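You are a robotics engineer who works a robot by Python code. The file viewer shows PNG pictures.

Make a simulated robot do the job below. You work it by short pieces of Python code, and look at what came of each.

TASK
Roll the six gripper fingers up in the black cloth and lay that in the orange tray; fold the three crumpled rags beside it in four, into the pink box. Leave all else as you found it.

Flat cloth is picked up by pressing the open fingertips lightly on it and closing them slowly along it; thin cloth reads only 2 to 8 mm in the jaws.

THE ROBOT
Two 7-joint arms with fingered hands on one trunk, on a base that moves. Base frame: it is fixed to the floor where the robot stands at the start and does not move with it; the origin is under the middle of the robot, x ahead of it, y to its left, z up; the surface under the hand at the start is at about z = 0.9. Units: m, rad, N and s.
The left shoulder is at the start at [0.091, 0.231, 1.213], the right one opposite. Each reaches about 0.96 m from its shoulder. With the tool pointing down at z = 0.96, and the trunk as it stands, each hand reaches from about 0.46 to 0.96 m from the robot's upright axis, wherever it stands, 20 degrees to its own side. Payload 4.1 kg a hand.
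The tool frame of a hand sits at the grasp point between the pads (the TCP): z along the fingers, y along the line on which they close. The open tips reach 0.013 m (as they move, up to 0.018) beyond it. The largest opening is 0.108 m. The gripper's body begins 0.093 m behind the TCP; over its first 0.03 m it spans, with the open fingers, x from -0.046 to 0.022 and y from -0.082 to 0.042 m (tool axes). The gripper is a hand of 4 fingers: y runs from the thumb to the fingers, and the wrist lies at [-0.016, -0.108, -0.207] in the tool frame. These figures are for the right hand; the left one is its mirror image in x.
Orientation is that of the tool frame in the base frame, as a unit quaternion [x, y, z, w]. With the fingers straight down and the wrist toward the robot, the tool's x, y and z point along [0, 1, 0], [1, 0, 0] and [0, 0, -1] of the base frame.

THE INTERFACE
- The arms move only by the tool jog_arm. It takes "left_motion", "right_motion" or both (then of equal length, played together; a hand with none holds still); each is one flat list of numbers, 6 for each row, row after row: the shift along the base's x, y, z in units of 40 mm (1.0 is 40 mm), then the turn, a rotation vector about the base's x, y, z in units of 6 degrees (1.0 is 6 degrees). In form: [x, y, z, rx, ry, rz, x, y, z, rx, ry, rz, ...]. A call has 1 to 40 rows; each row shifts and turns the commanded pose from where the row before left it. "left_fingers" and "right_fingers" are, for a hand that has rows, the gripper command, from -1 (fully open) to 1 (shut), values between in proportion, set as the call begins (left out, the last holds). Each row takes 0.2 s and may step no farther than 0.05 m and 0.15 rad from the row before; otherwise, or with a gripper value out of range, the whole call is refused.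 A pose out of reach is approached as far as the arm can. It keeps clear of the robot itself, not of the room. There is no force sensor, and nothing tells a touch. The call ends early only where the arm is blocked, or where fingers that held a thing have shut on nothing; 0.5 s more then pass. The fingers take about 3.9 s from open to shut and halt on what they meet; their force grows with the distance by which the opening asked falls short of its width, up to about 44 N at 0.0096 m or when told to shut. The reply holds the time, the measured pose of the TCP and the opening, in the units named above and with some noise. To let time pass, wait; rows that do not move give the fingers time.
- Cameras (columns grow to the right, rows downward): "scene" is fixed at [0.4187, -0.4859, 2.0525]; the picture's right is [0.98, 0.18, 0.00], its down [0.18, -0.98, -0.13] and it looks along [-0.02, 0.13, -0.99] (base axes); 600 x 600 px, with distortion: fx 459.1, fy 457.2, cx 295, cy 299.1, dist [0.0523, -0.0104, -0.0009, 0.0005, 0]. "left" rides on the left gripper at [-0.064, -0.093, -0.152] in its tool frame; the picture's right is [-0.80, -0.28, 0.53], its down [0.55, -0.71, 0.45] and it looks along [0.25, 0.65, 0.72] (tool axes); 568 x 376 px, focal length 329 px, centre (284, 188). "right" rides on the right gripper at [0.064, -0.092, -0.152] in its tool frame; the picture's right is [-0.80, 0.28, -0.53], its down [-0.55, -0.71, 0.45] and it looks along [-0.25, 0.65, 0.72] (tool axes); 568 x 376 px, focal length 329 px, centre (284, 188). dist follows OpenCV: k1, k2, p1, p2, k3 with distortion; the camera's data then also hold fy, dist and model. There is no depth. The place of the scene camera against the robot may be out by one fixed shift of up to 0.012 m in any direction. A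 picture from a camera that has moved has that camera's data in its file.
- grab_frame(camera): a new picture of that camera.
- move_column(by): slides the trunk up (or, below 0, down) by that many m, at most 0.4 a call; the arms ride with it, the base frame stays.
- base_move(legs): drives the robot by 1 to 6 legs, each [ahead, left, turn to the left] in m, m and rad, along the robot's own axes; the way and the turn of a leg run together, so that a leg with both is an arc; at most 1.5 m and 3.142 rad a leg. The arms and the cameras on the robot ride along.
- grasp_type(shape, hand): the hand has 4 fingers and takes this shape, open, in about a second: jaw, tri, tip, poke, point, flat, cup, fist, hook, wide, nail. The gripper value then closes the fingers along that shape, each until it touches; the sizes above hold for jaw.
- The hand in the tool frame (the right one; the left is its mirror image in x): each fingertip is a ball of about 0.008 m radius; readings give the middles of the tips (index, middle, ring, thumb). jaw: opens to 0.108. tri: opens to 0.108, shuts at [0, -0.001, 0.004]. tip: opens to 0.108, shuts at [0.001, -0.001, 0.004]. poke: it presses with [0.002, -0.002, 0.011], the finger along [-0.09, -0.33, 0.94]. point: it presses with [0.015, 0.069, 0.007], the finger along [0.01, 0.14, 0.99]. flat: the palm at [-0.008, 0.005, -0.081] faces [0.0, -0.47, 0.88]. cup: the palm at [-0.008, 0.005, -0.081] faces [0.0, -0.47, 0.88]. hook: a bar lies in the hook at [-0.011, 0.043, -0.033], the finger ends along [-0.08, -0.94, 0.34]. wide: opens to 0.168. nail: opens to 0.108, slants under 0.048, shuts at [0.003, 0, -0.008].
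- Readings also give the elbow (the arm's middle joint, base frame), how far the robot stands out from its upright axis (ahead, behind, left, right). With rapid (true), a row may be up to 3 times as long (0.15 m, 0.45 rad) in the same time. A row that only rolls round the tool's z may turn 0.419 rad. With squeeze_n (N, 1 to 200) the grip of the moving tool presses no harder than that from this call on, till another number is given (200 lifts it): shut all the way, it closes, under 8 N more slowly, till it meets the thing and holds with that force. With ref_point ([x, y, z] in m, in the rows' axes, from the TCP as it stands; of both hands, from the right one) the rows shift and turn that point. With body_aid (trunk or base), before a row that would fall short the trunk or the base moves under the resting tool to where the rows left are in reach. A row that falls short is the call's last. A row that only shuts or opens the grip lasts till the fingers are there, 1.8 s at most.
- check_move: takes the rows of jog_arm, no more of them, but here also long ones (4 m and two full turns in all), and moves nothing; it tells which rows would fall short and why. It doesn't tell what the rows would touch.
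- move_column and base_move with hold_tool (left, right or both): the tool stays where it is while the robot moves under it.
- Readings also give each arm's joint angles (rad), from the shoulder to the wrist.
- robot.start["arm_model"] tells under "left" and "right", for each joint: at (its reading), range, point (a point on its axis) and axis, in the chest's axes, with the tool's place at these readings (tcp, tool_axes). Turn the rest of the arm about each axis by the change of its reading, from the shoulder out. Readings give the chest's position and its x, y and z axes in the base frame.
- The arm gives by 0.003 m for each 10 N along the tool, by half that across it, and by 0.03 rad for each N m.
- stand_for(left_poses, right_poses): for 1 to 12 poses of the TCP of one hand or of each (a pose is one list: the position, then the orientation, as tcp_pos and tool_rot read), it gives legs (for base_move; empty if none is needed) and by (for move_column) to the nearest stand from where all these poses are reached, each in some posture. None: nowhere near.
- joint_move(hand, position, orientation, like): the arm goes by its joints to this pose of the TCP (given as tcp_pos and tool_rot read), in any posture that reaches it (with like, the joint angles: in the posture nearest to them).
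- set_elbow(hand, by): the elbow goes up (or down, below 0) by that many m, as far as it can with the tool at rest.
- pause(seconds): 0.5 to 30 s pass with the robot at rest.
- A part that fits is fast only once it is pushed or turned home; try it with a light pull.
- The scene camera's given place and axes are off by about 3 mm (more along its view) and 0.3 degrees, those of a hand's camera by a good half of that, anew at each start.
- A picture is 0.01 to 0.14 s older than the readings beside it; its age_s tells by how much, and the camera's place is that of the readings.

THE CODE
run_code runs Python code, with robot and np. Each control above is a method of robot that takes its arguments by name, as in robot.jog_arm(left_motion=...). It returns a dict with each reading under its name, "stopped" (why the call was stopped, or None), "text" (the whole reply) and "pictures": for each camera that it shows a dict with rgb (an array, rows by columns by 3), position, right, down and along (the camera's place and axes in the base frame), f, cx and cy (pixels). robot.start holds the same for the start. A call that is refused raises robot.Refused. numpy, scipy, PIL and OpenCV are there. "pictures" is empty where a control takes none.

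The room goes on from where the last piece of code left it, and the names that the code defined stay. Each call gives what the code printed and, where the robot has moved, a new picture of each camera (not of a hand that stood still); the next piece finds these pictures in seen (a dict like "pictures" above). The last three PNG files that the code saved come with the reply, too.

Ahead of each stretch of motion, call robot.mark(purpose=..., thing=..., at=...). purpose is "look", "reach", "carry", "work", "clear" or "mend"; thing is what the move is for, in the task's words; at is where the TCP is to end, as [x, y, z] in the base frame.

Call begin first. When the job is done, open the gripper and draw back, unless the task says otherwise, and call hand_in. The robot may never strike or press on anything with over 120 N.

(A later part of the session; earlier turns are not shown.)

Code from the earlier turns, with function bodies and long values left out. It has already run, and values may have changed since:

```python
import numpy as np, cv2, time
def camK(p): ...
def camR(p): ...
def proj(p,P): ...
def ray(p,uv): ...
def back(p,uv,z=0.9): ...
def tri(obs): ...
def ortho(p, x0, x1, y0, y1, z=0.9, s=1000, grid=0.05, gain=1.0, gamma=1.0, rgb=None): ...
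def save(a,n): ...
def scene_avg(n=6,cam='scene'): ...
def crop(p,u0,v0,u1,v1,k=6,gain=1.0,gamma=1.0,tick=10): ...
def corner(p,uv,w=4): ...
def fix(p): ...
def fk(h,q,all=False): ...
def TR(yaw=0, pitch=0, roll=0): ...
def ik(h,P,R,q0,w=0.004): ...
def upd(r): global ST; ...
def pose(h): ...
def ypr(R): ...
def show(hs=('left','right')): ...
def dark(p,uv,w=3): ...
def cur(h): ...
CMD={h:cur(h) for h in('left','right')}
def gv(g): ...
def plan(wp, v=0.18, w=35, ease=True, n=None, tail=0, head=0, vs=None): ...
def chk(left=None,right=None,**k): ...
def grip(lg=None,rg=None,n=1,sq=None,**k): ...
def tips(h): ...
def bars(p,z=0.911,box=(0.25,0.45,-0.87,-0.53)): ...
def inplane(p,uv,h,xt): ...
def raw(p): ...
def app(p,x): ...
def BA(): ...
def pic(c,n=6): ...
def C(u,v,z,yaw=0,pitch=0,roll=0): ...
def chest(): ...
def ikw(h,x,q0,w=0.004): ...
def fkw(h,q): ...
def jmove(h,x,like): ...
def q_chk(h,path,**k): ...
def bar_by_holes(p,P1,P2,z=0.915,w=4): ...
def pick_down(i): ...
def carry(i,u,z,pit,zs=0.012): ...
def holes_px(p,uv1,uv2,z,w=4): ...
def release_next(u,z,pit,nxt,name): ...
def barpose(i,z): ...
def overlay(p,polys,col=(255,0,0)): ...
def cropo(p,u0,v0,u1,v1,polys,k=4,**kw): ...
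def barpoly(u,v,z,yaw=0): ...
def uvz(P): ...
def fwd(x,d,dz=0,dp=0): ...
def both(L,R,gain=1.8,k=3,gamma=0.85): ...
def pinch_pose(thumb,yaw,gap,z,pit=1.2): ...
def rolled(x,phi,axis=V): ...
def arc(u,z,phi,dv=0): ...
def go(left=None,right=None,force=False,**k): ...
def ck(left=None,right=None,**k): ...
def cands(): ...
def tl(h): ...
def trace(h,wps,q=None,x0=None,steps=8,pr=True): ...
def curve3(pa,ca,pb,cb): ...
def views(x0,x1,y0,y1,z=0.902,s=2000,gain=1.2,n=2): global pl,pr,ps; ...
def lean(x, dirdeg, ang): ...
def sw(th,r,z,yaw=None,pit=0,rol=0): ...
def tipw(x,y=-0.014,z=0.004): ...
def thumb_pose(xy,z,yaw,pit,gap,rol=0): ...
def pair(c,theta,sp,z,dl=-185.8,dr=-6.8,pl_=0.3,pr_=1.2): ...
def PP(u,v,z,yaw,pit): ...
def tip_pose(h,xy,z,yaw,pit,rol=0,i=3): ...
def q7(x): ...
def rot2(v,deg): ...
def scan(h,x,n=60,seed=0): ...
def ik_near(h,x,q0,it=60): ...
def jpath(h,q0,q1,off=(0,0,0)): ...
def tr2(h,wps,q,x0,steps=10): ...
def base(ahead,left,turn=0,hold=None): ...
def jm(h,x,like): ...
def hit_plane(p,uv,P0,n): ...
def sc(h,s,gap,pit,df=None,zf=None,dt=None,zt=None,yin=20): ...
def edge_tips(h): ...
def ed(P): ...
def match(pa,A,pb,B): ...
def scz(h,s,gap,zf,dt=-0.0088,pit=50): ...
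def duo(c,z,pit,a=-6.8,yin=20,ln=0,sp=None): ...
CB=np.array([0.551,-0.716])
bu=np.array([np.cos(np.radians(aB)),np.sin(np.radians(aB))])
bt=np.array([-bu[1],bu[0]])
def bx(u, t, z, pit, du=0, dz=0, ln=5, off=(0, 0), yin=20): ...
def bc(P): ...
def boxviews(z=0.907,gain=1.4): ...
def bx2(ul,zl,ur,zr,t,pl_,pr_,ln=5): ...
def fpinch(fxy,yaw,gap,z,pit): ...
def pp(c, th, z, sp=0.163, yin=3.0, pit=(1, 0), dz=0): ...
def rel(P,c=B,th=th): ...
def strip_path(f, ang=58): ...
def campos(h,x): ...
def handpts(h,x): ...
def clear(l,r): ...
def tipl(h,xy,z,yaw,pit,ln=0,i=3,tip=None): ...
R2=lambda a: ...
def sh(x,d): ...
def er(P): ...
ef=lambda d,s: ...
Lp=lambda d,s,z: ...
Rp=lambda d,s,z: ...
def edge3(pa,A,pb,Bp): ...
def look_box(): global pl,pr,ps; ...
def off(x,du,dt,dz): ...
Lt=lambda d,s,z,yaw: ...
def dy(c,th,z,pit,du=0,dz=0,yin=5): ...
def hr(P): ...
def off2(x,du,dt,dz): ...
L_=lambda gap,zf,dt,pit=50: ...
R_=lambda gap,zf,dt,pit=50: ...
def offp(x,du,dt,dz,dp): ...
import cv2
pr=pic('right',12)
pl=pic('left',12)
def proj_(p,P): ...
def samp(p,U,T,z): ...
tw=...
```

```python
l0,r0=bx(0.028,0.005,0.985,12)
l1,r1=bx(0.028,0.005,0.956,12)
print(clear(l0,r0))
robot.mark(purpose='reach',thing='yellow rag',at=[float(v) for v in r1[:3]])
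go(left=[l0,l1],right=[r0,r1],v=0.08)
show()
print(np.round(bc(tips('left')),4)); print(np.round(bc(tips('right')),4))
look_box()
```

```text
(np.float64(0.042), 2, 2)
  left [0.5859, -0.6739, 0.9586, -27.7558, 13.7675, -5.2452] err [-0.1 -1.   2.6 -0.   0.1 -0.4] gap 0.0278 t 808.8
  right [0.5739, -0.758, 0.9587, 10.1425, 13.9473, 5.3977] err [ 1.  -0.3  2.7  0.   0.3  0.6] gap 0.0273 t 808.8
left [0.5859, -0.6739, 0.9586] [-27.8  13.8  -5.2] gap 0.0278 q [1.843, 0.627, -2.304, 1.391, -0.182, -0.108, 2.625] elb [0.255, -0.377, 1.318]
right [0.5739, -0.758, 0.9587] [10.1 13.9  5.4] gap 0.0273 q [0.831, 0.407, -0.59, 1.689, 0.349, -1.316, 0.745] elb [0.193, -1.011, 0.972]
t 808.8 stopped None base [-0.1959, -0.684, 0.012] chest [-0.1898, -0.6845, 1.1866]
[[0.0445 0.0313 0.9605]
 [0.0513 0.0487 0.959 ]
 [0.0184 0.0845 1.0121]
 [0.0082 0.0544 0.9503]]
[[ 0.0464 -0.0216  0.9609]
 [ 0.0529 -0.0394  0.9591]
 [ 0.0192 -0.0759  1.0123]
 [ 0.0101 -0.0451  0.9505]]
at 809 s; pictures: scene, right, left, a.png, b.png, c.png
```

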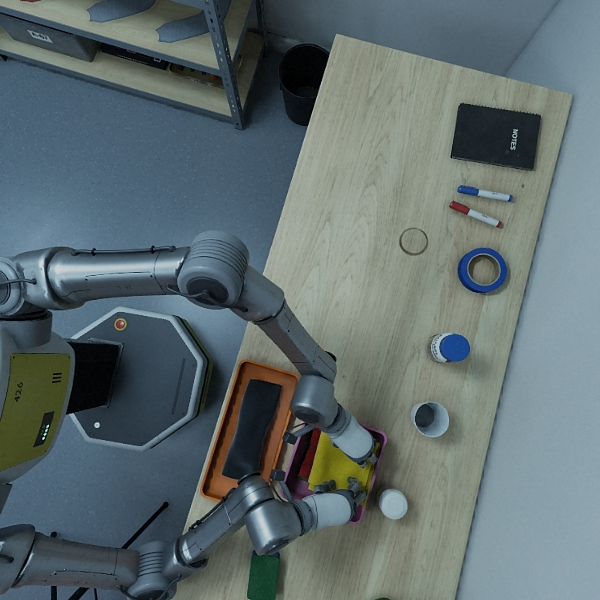

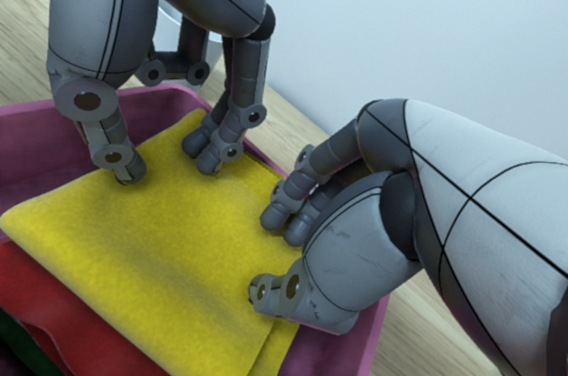

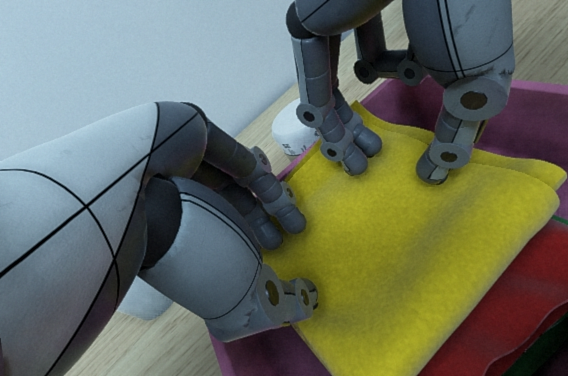

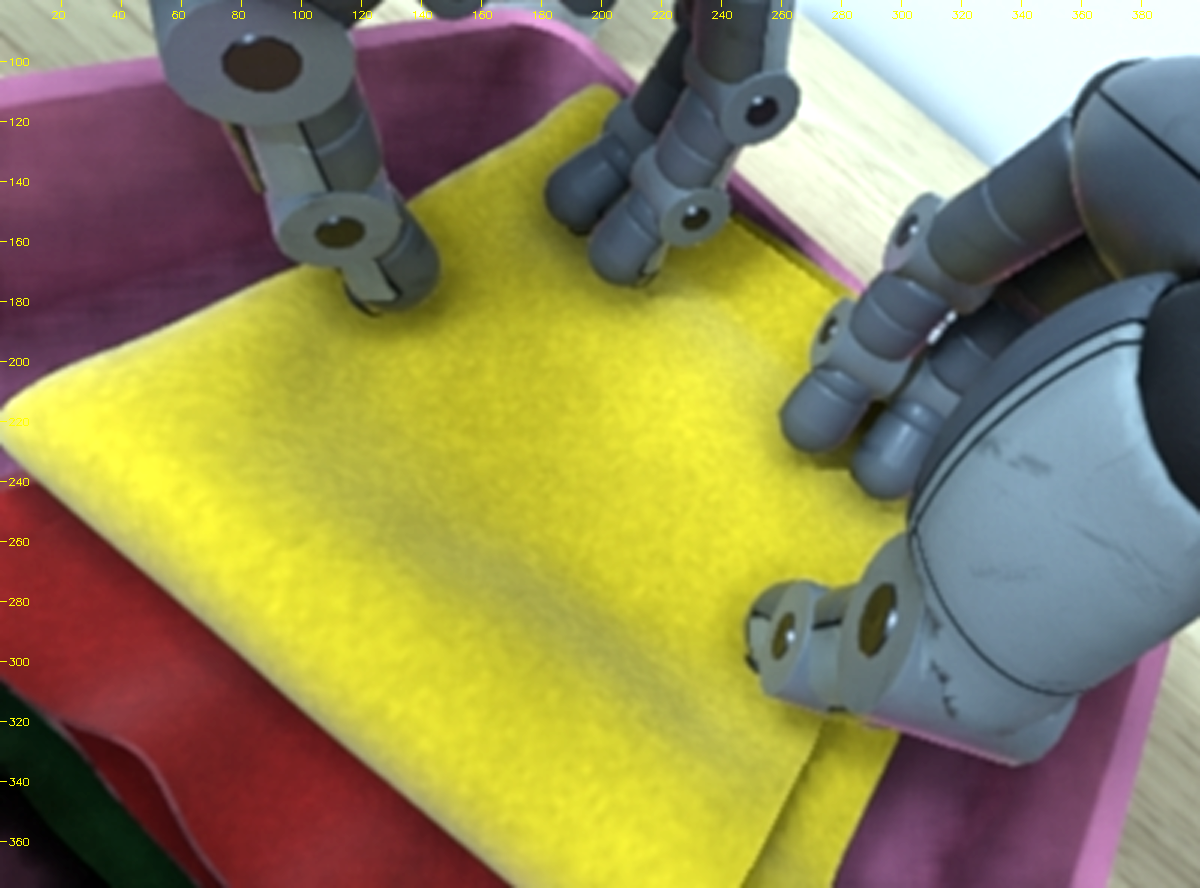

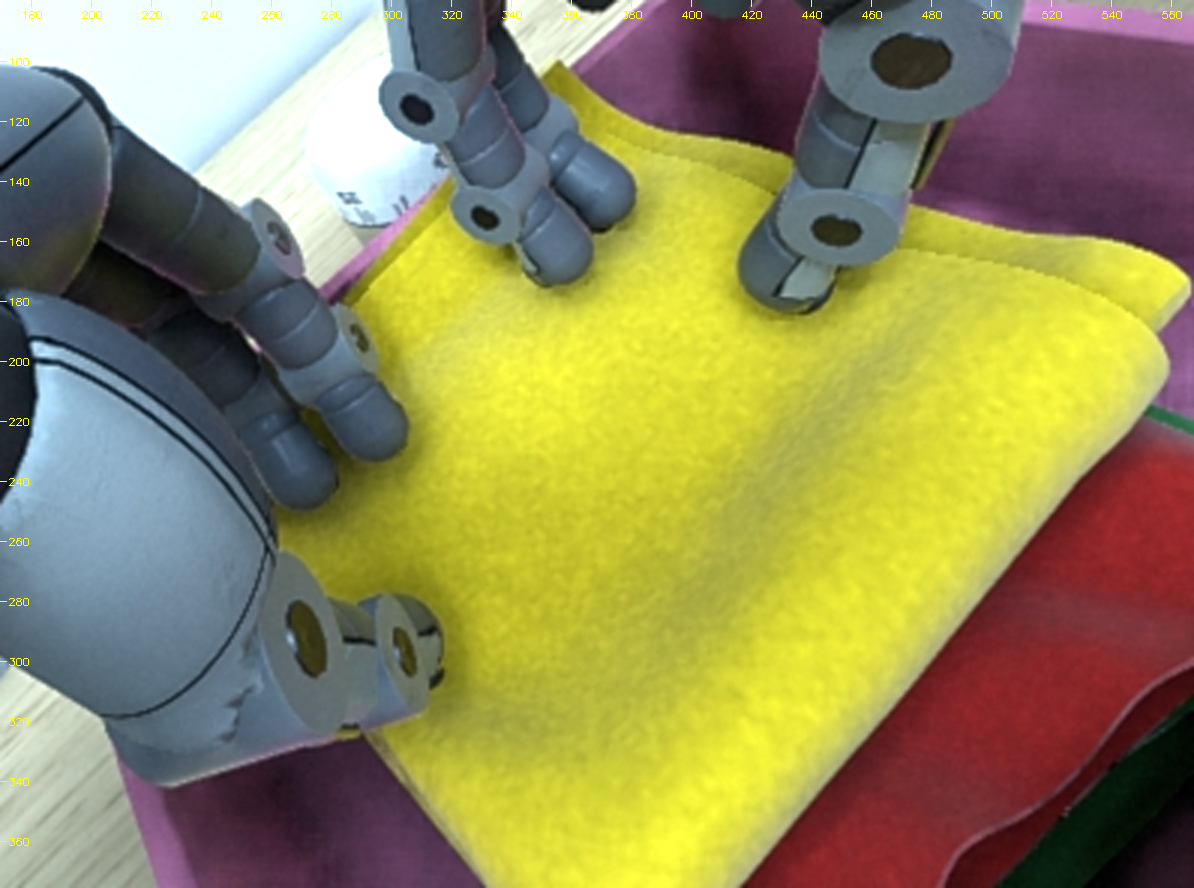

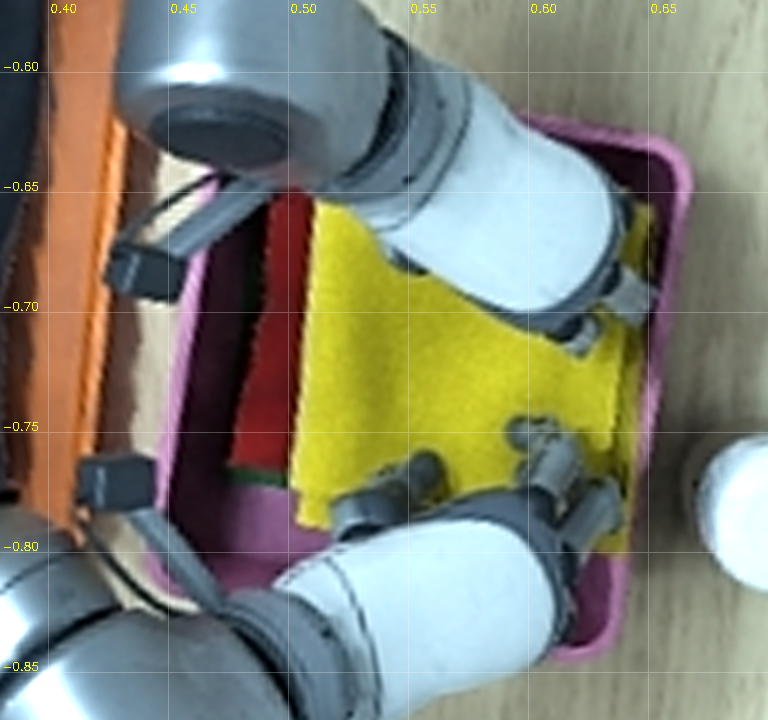

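```python
d=np.array([-0.020*np.cos(np.radians(-4)),-0.020*np.sin(np.radians(-4)),-0.005,0,0,0])
l2=CMD['left']+d; r2=CMD['right']+d
robot.mark(purpose='work',thing='yellow rag',at=[float(v) for v in r2[:3]])
go(left=[l2],right=[r2],v=0.025)
print(np.round(bc(tips('left')),4)); print(np.round(bc(tips('right')),4))
look_box()
```

```text
left [0.5658, -0.672, 0.9534, -27.7533, 13.9237, -5.2064] err [-0.2 -0.4  2.4 -0.   0.3 -0.4] gap 0.0278 t 810.3
  right [0.5539, -0.7566, 0.9537, 10.1425, 13.9473, 5.3977] err [ 1.  -0.3  2.7  0.   0.3  0.6] gap 0.0273 t 810.3
[[ 0.0244  0.0301  0.9554]
 [ 0.0311  0.0475  0.9539]
 [-0.0019  0.0833  1.0069]
 [-0.012   0.0532  0.9451]]
[[ 0.0264 -0.0232  0.9559]
 [ 0.0329 -0.0411  0.9541]
 [-0.0008 -0.0776  1.0073]
 [-0.0099 -0.0468  0.9455]]
at 811 s; pictures: scene, right, left, a.png, b.png, c.png
```

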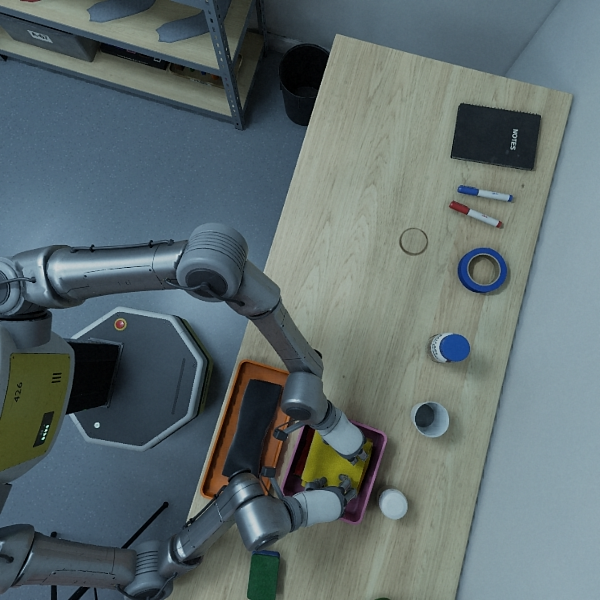

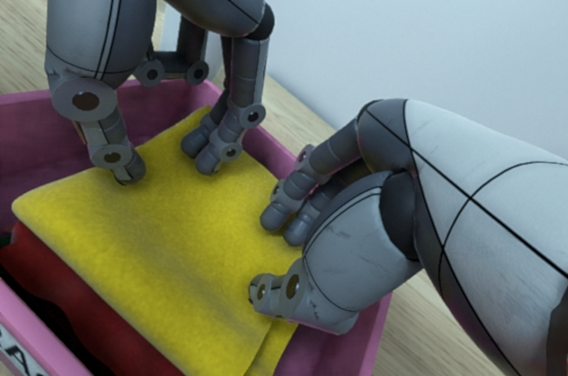

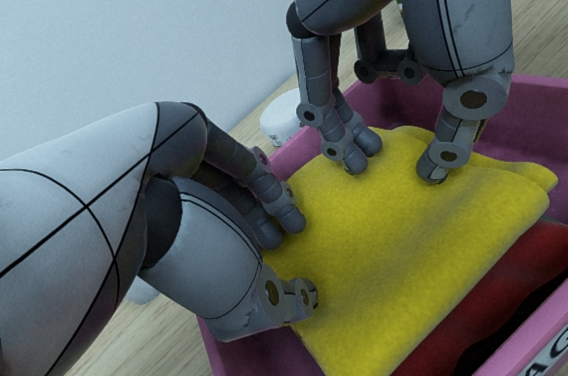

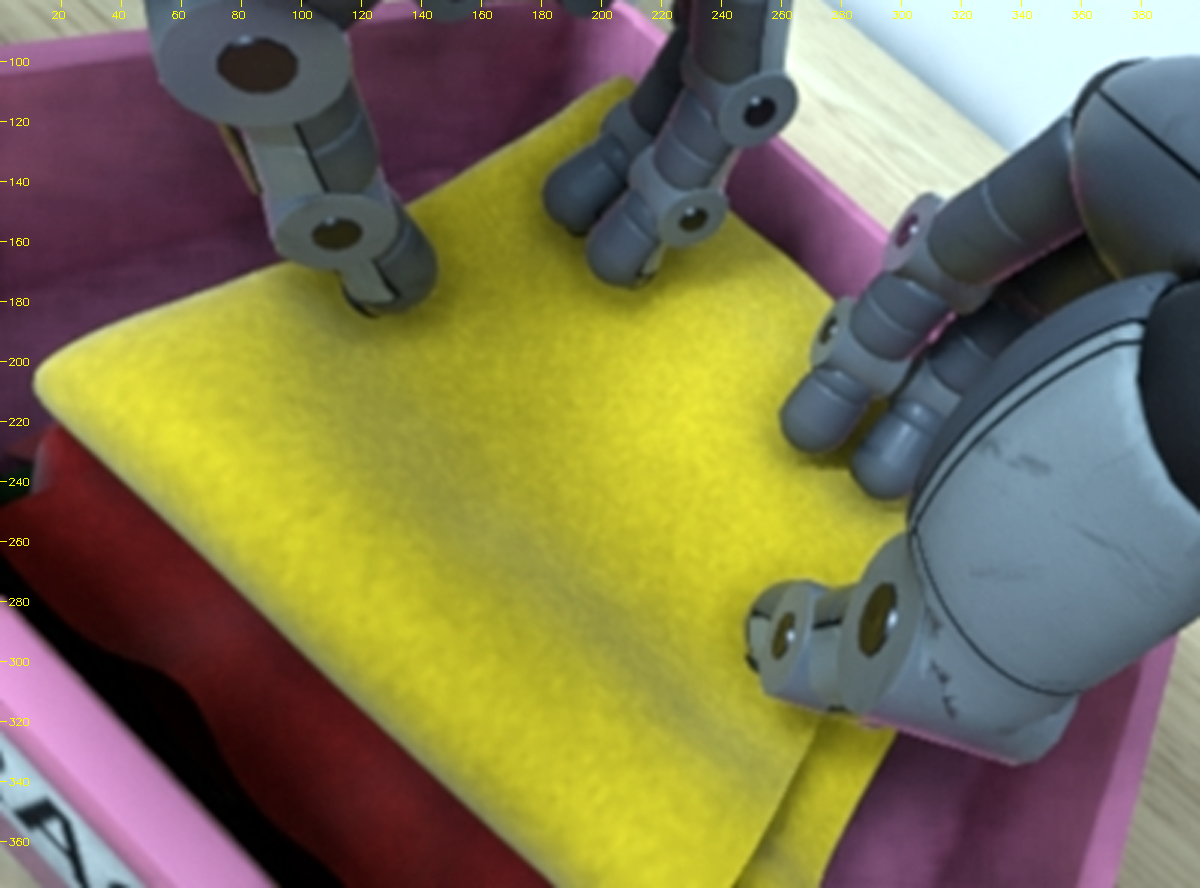

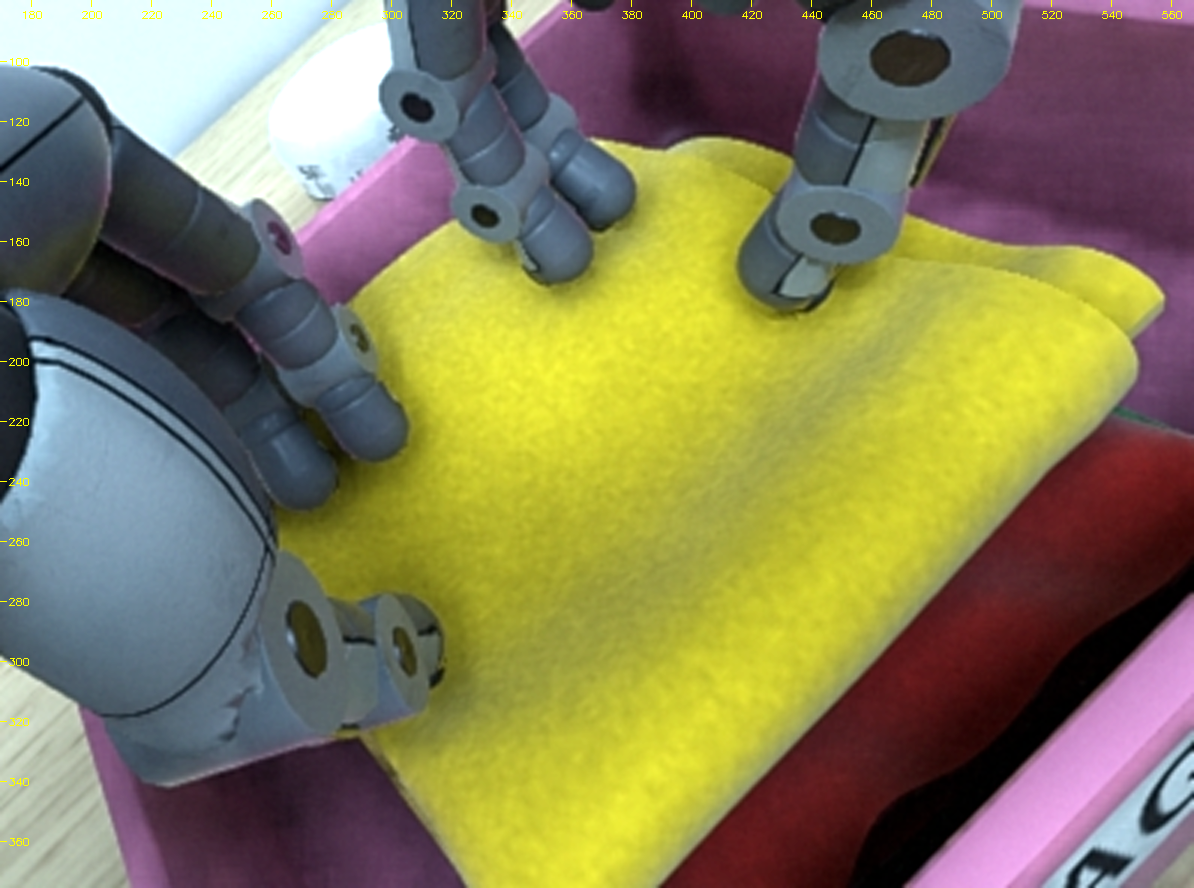

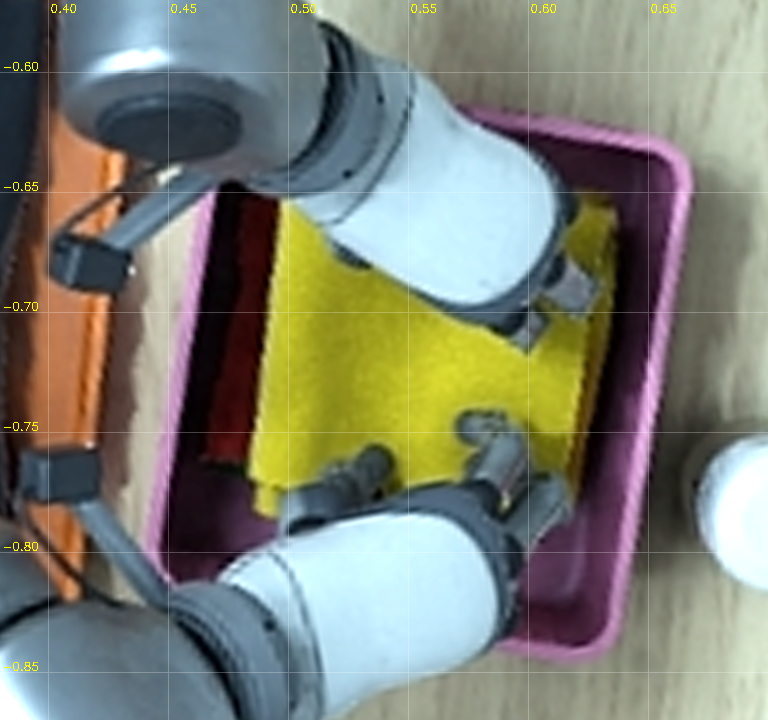

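```python
l3=CMD['left']+np.array([0,0,0.03,0,0,0]); r3=CMD['right']+np.array([0,0,0.03,0,0,0])
l4=np.array([0.575,-0.605,1.075,-31,7,-13.2]); r4=np.array([0.545,-0.815,1.075,13.4,7,13.2])
print(clear(l4,r4)); ck(left=[l3,l4],right=[r3,r4])
robot.mark(purpose='clear',thing='yellow rag',at=[float(v) for v in r4[:3]])
go(left=[l3,l4],right=[r3,r4],v=0.10)
look_box()
```

```text
(np.float64(0.174), 2, 2)
  left [0.5749, -0.6049, 1.0778, -31.0482, 7.1715, -13.5624] err [-0.1  0.1  2.8 -0.   0.2 -0.4] gap 0.0278 t 813.7
  right [0.5461, -0.8147, 1.0776, 13.4836, 7.1992, 13.5702] err [1.1 0.3 2.6 0.1 0.2 0.4] gap 0.0273 t 813.7
at 814 s; pictures: scene, right, left, a.png, b.png, c.png
```

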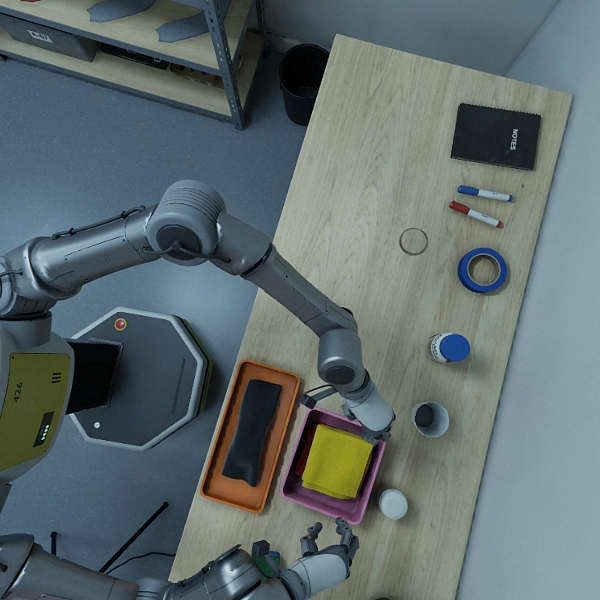

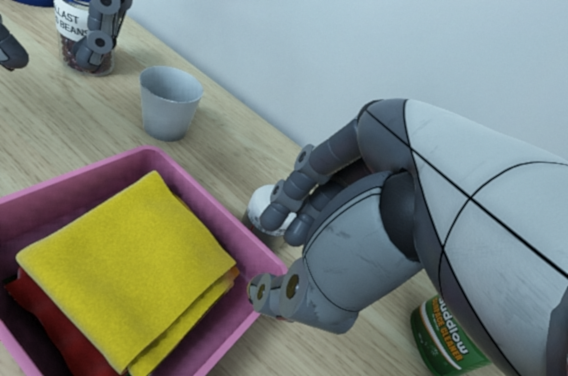

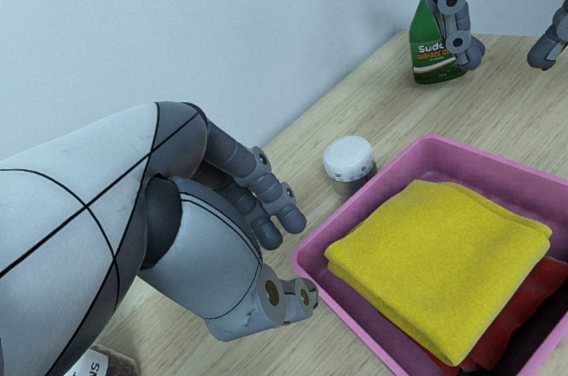

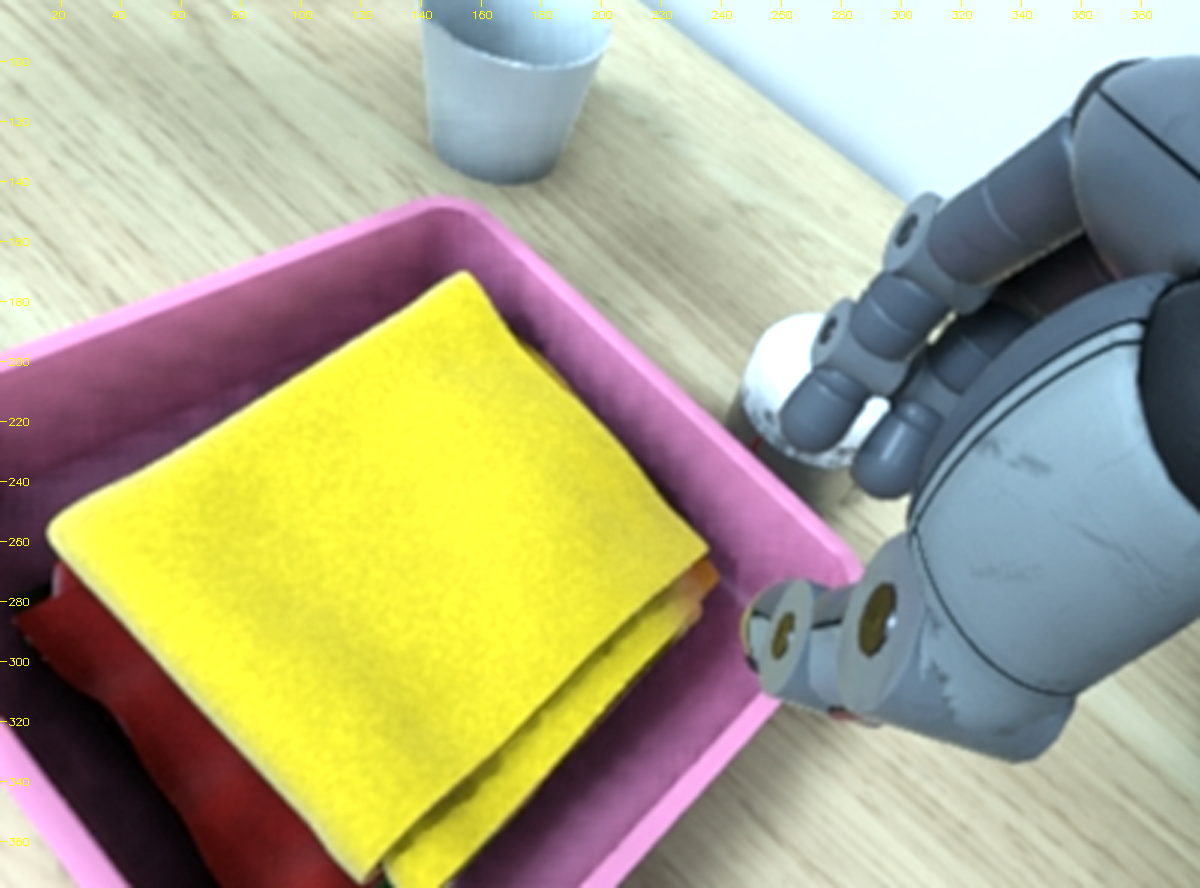

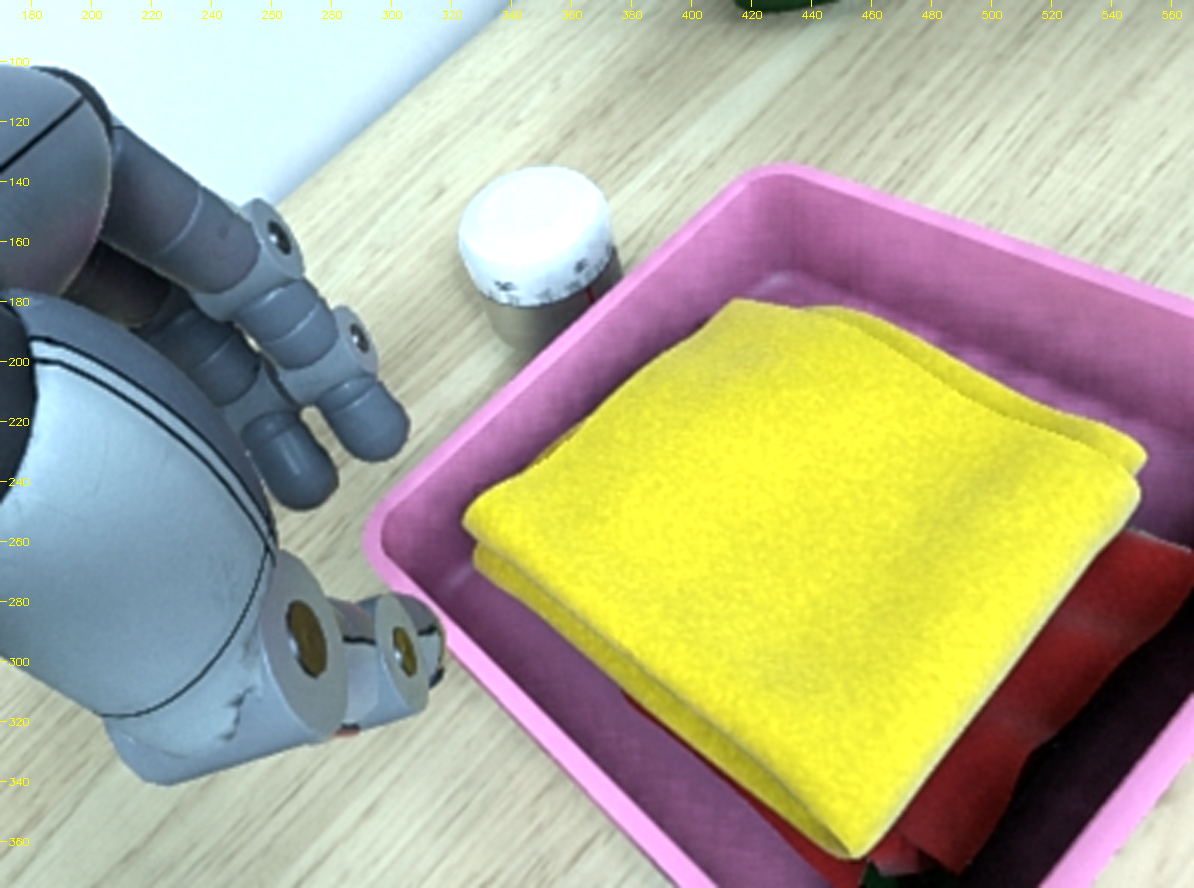

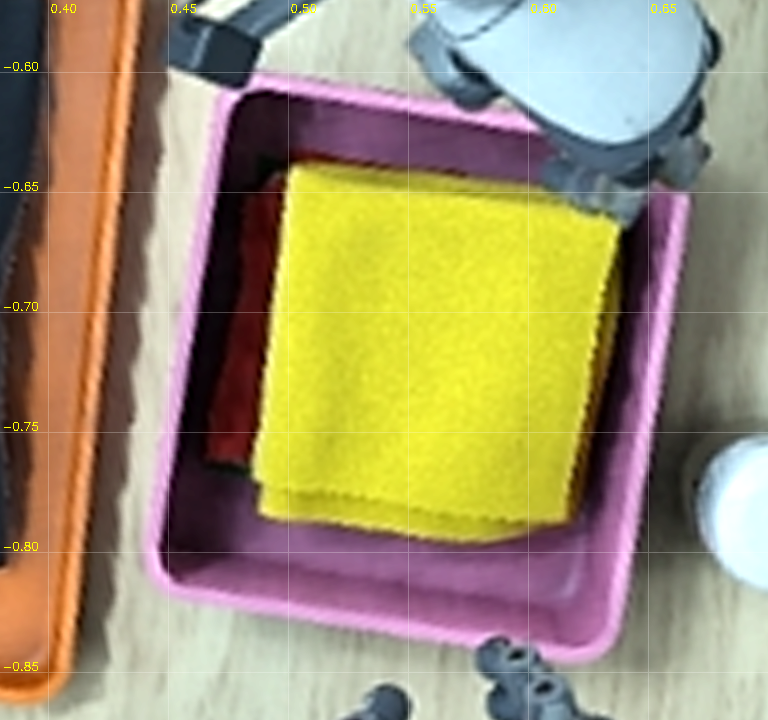

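```python
pr=pic('right',10); pl=pic('left',10); ps=pic('scene',12)
save(crop(pl,400,220,568,376,k=6,gain=1.6,gamma=0.6),'a.png')
save(crop(pr,0,230,180,376,k=6,gain=1.6,gamma=0.6),'b.png')
save(crop(ps,190,345,420,535,k=5,gain=1.5,gamma=0.7),'c.png')
```

```text
at 814 s; pictures: a.png, b.png, c.png
```

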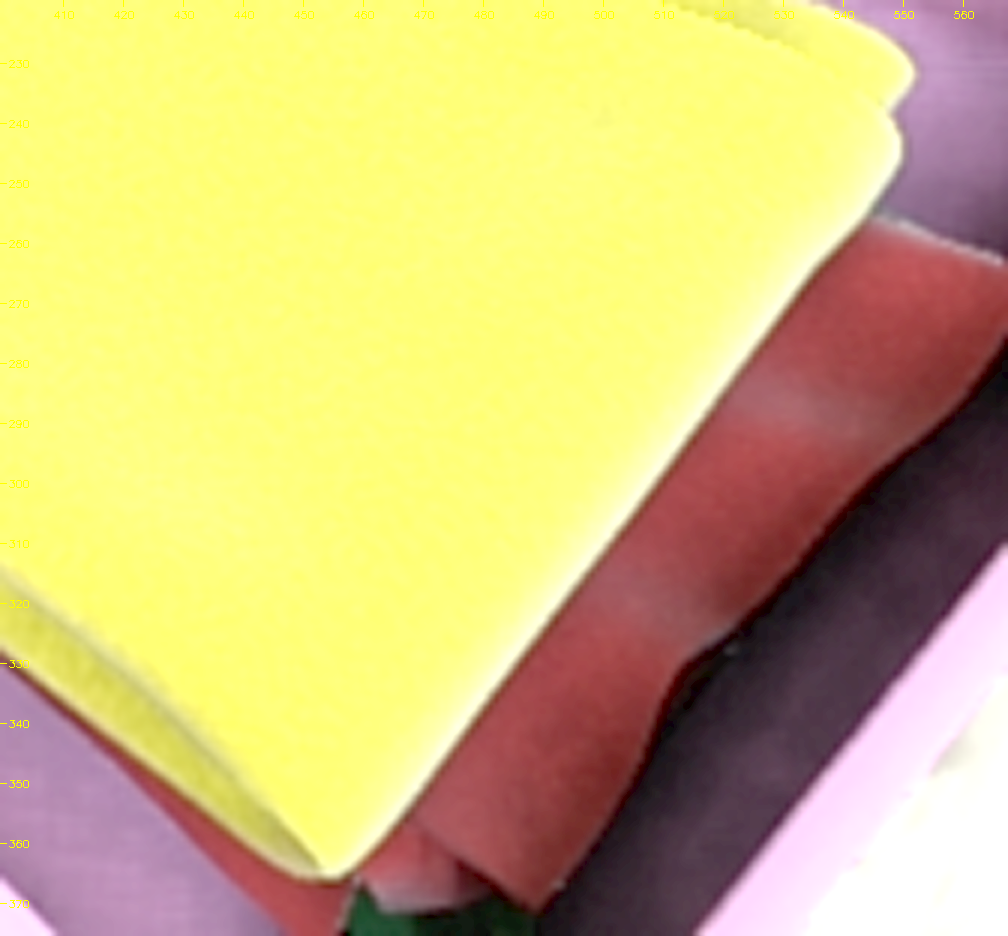

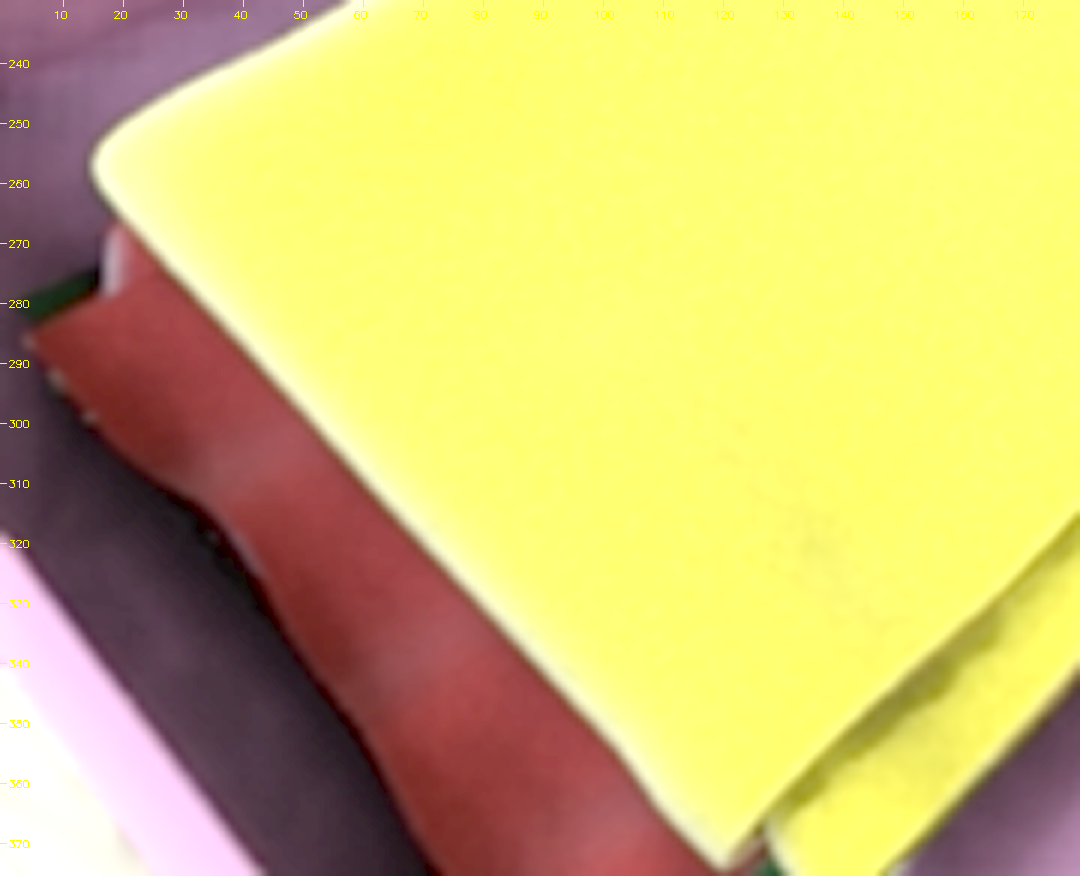

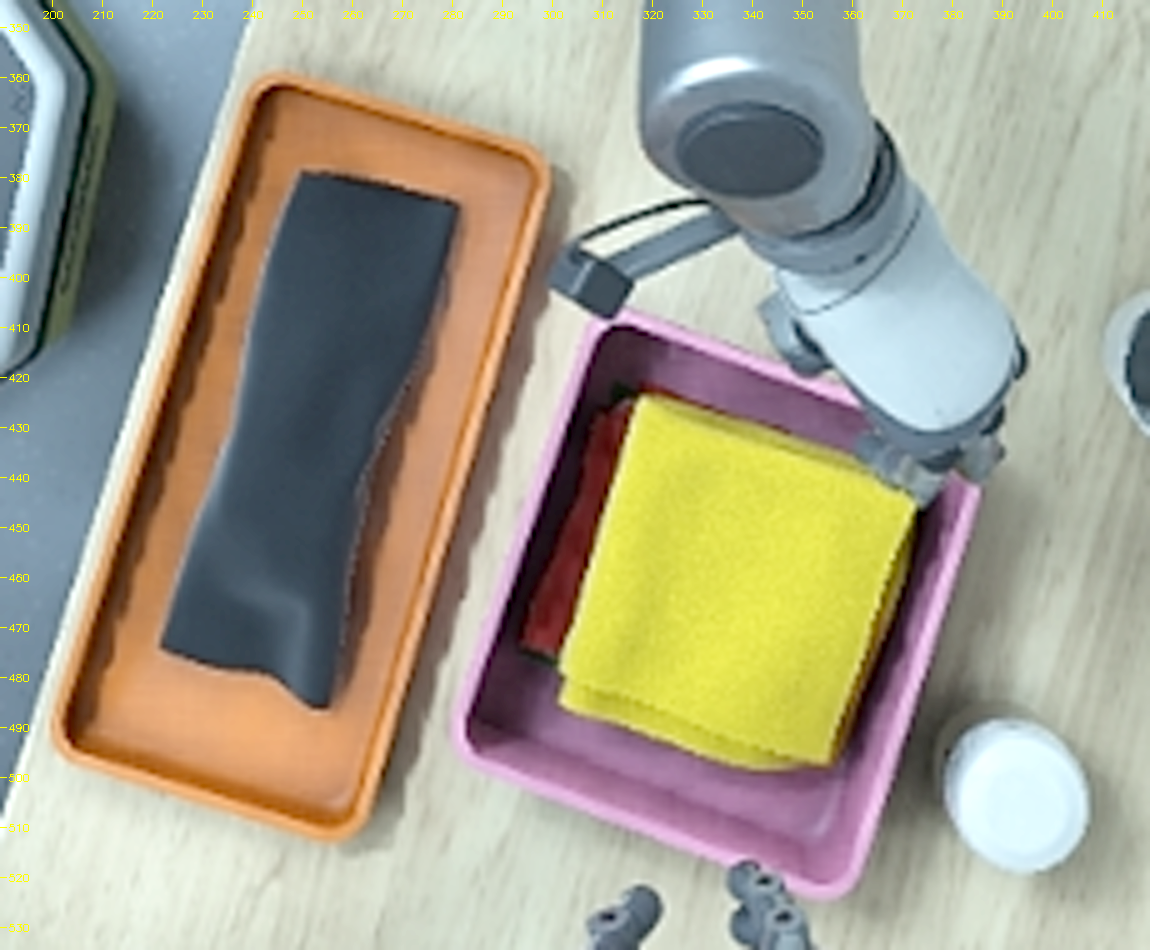

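```python
l5=np.array([0.44,-0.48,1.15,-20,7,-5]); r5=np.array([0.42,-0.89,1.15,13,7,5])
print(clear(l5,r5)); ck(left=[l5],right=[r5])
robot.mark(purpose='clear',thing='pink box with the folded rags',at=[float(v) for v in r5[:3]])
go(left=[l5],right=[r5],lg=-1,rg=-1,v=0.09)
show()
ps=pic('scene',12)
st=robot.start['pictures']['scene']
save(np.hstack([np.asarray(st['rgb']),np.clip(np.asarray(ps['rgb']),0,255).astype(np.uint8)]),'a.png')
save(crop(ps,190,345,420,535,k=5,gain=1.5,gamma=0.7),'b.png')
```

```text
(np.float64(0.366), 2, 2)
Traceback (most recent call last):
  File "code348", line 4, in <module>
    go(left=[l5],right=[r5],lg=-1,rg=-1,v=0.09)
    ~~^^^^^^^^^^^^^^^^^^^^^^^^^^^^^^^^^^^^^^^^^
  File "code75", line 8, in go
    if 'every row is in reach' not in t and not force: raise Exception(t)
                                                       ^^^^^^^^^^^^^^^^^^
Exception: left hand would fall short: row 12 (row 12: joint 3, 7 at its end (1 is at the shoulder); short by 0.018 m and 0.035 rad; another posture of the arm reaches the last pose; with body_aid the robot looks for a place from which the rows are in reach)
left fingertips at the last pose, as now bent (base frame): [[0.458, -0.497, 1.152], [0.465, -0.479, 1.15], [0.438, -0.445, 1.208], [0.421, -0.473, 1.146]]
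right fingertips at the last pose, as now bent (base frame): [[0.44, -0.876, 1.152], [0.444, -0.893, 1.15], [0.414, -0.925, 1.208], [0.401, -0.895, 1.147]]
at 814 s; pictures: scene
```

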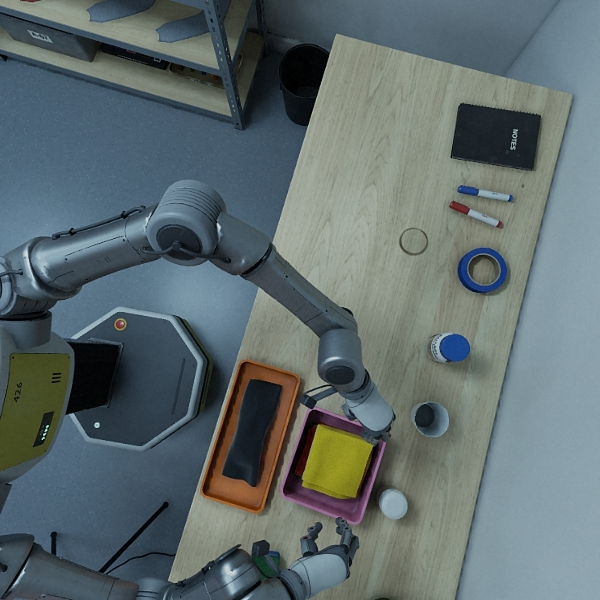

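```python
for l5 in ([0.47,-0.52,1.13,-31,20,-13],[0.48,-0.52,1.13,-31,15,-13],[0.46,-0.50,1.13,-31,25,-13],[0.50,-0.52,1.12,-31,7,-13]):
    print(l5, ck(left=[np.array(l5,float)]))
for r5 in ([0.44,-0.88,1.13,13,20,13],[0.44,-0.88,1.13,13,12,10]):
    print(r5, ck(right=[np.array(r5,float)]))
```

```text
[0.47, -0.52, 1.13, -31, 20, -13] (6, 'every row is in reach')
[0.48, -0.52, 1.13, -31, 15, -13] (5, 'every row is in reach')
[0.46, -0.5, 1.13, -31, 25, -13] (6, 'every row is in reach')
[0.5, -0.52, 1.12, -31, 7, -13] (5, 'every row is in reach')
[0.44, -0.88, 1.13, 13, 20, 13] (5, 'every row is in reach')
[0.44, -0.88, 1.13, 13, 12, 10] (5, 'every row is in reach')
at 814 s; pictures: scene
```

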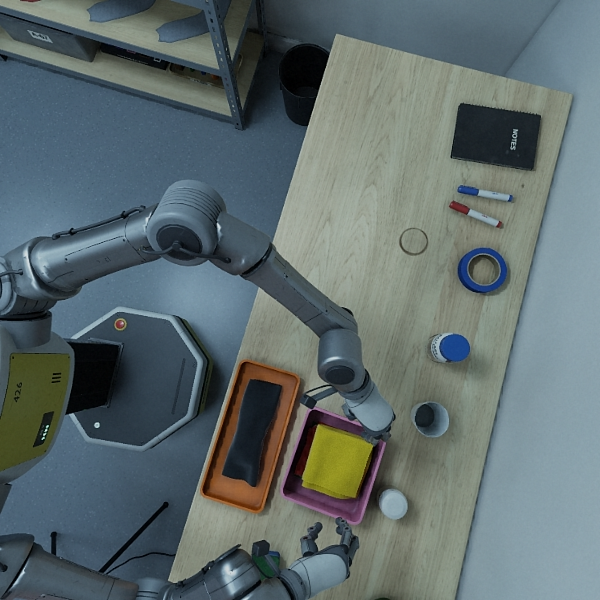

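```python
l5=np.array([0.47,-0.52,1.13,-31,20,-13.]); r5=np.array([0.44,-0.88,1.13,13,15,13.])
robot.mark(purpose='clear',thing='pink box with the folded rags',at=[float(v) for v in r5[:3]])
go(left=[l5],right=[r5],lg=-1,rg=-1,v=0.07)
show()
ps=pic('scene',12)
st=robot.start['pictures']['scene']
save(np.hstack([np.asarray(st['rgb']),np.clip(np.asarray(ps['rgb']),0,255).astype(np.uint8)]),'a.png')
save(crop(ps,190,345,420,535,k=5,gain=1.5,gamma=0.7),'b.png')
```

```text
left [0.4706, -0.5201, 1.1317, -31.1414, 20.0482, -13.3831] err [ 0.6 -0.1  1.7 -0.1  0.  -0.4] gap 0.0 t 816.6
  right [0.4424, -0.8806, 1.1319, 12.7389, 15.1435, 13.3044] err [ 2.4 -0.6  1.9 -0.3  0.1  0.3] gap 0.0 t 816.6
left [0.4706, -0.5201, 1.1317] [-31.1  20.  -13.4] gap 0.0 q [2.002, 1.312, -2.199, 1.881, -0.108, 0.087, 2.272] elb [0.102, -0.177, 1.383]
right [0.4424, -0.8806, 1.1319] [12.7 15.1 13.3] gap 0.0 q [0.784, 0.688, -0.143, 2.225, 0.859, -1.691, 0.754] elb [0.166, -1.121, 1.016]
t 816.6 stopped None base [-0.1959, -0.684, 0.01] chest [-0.1909, -0.6841, 1.188]
at 817 s; pictures: scene, right, left, a.png, b.png
```

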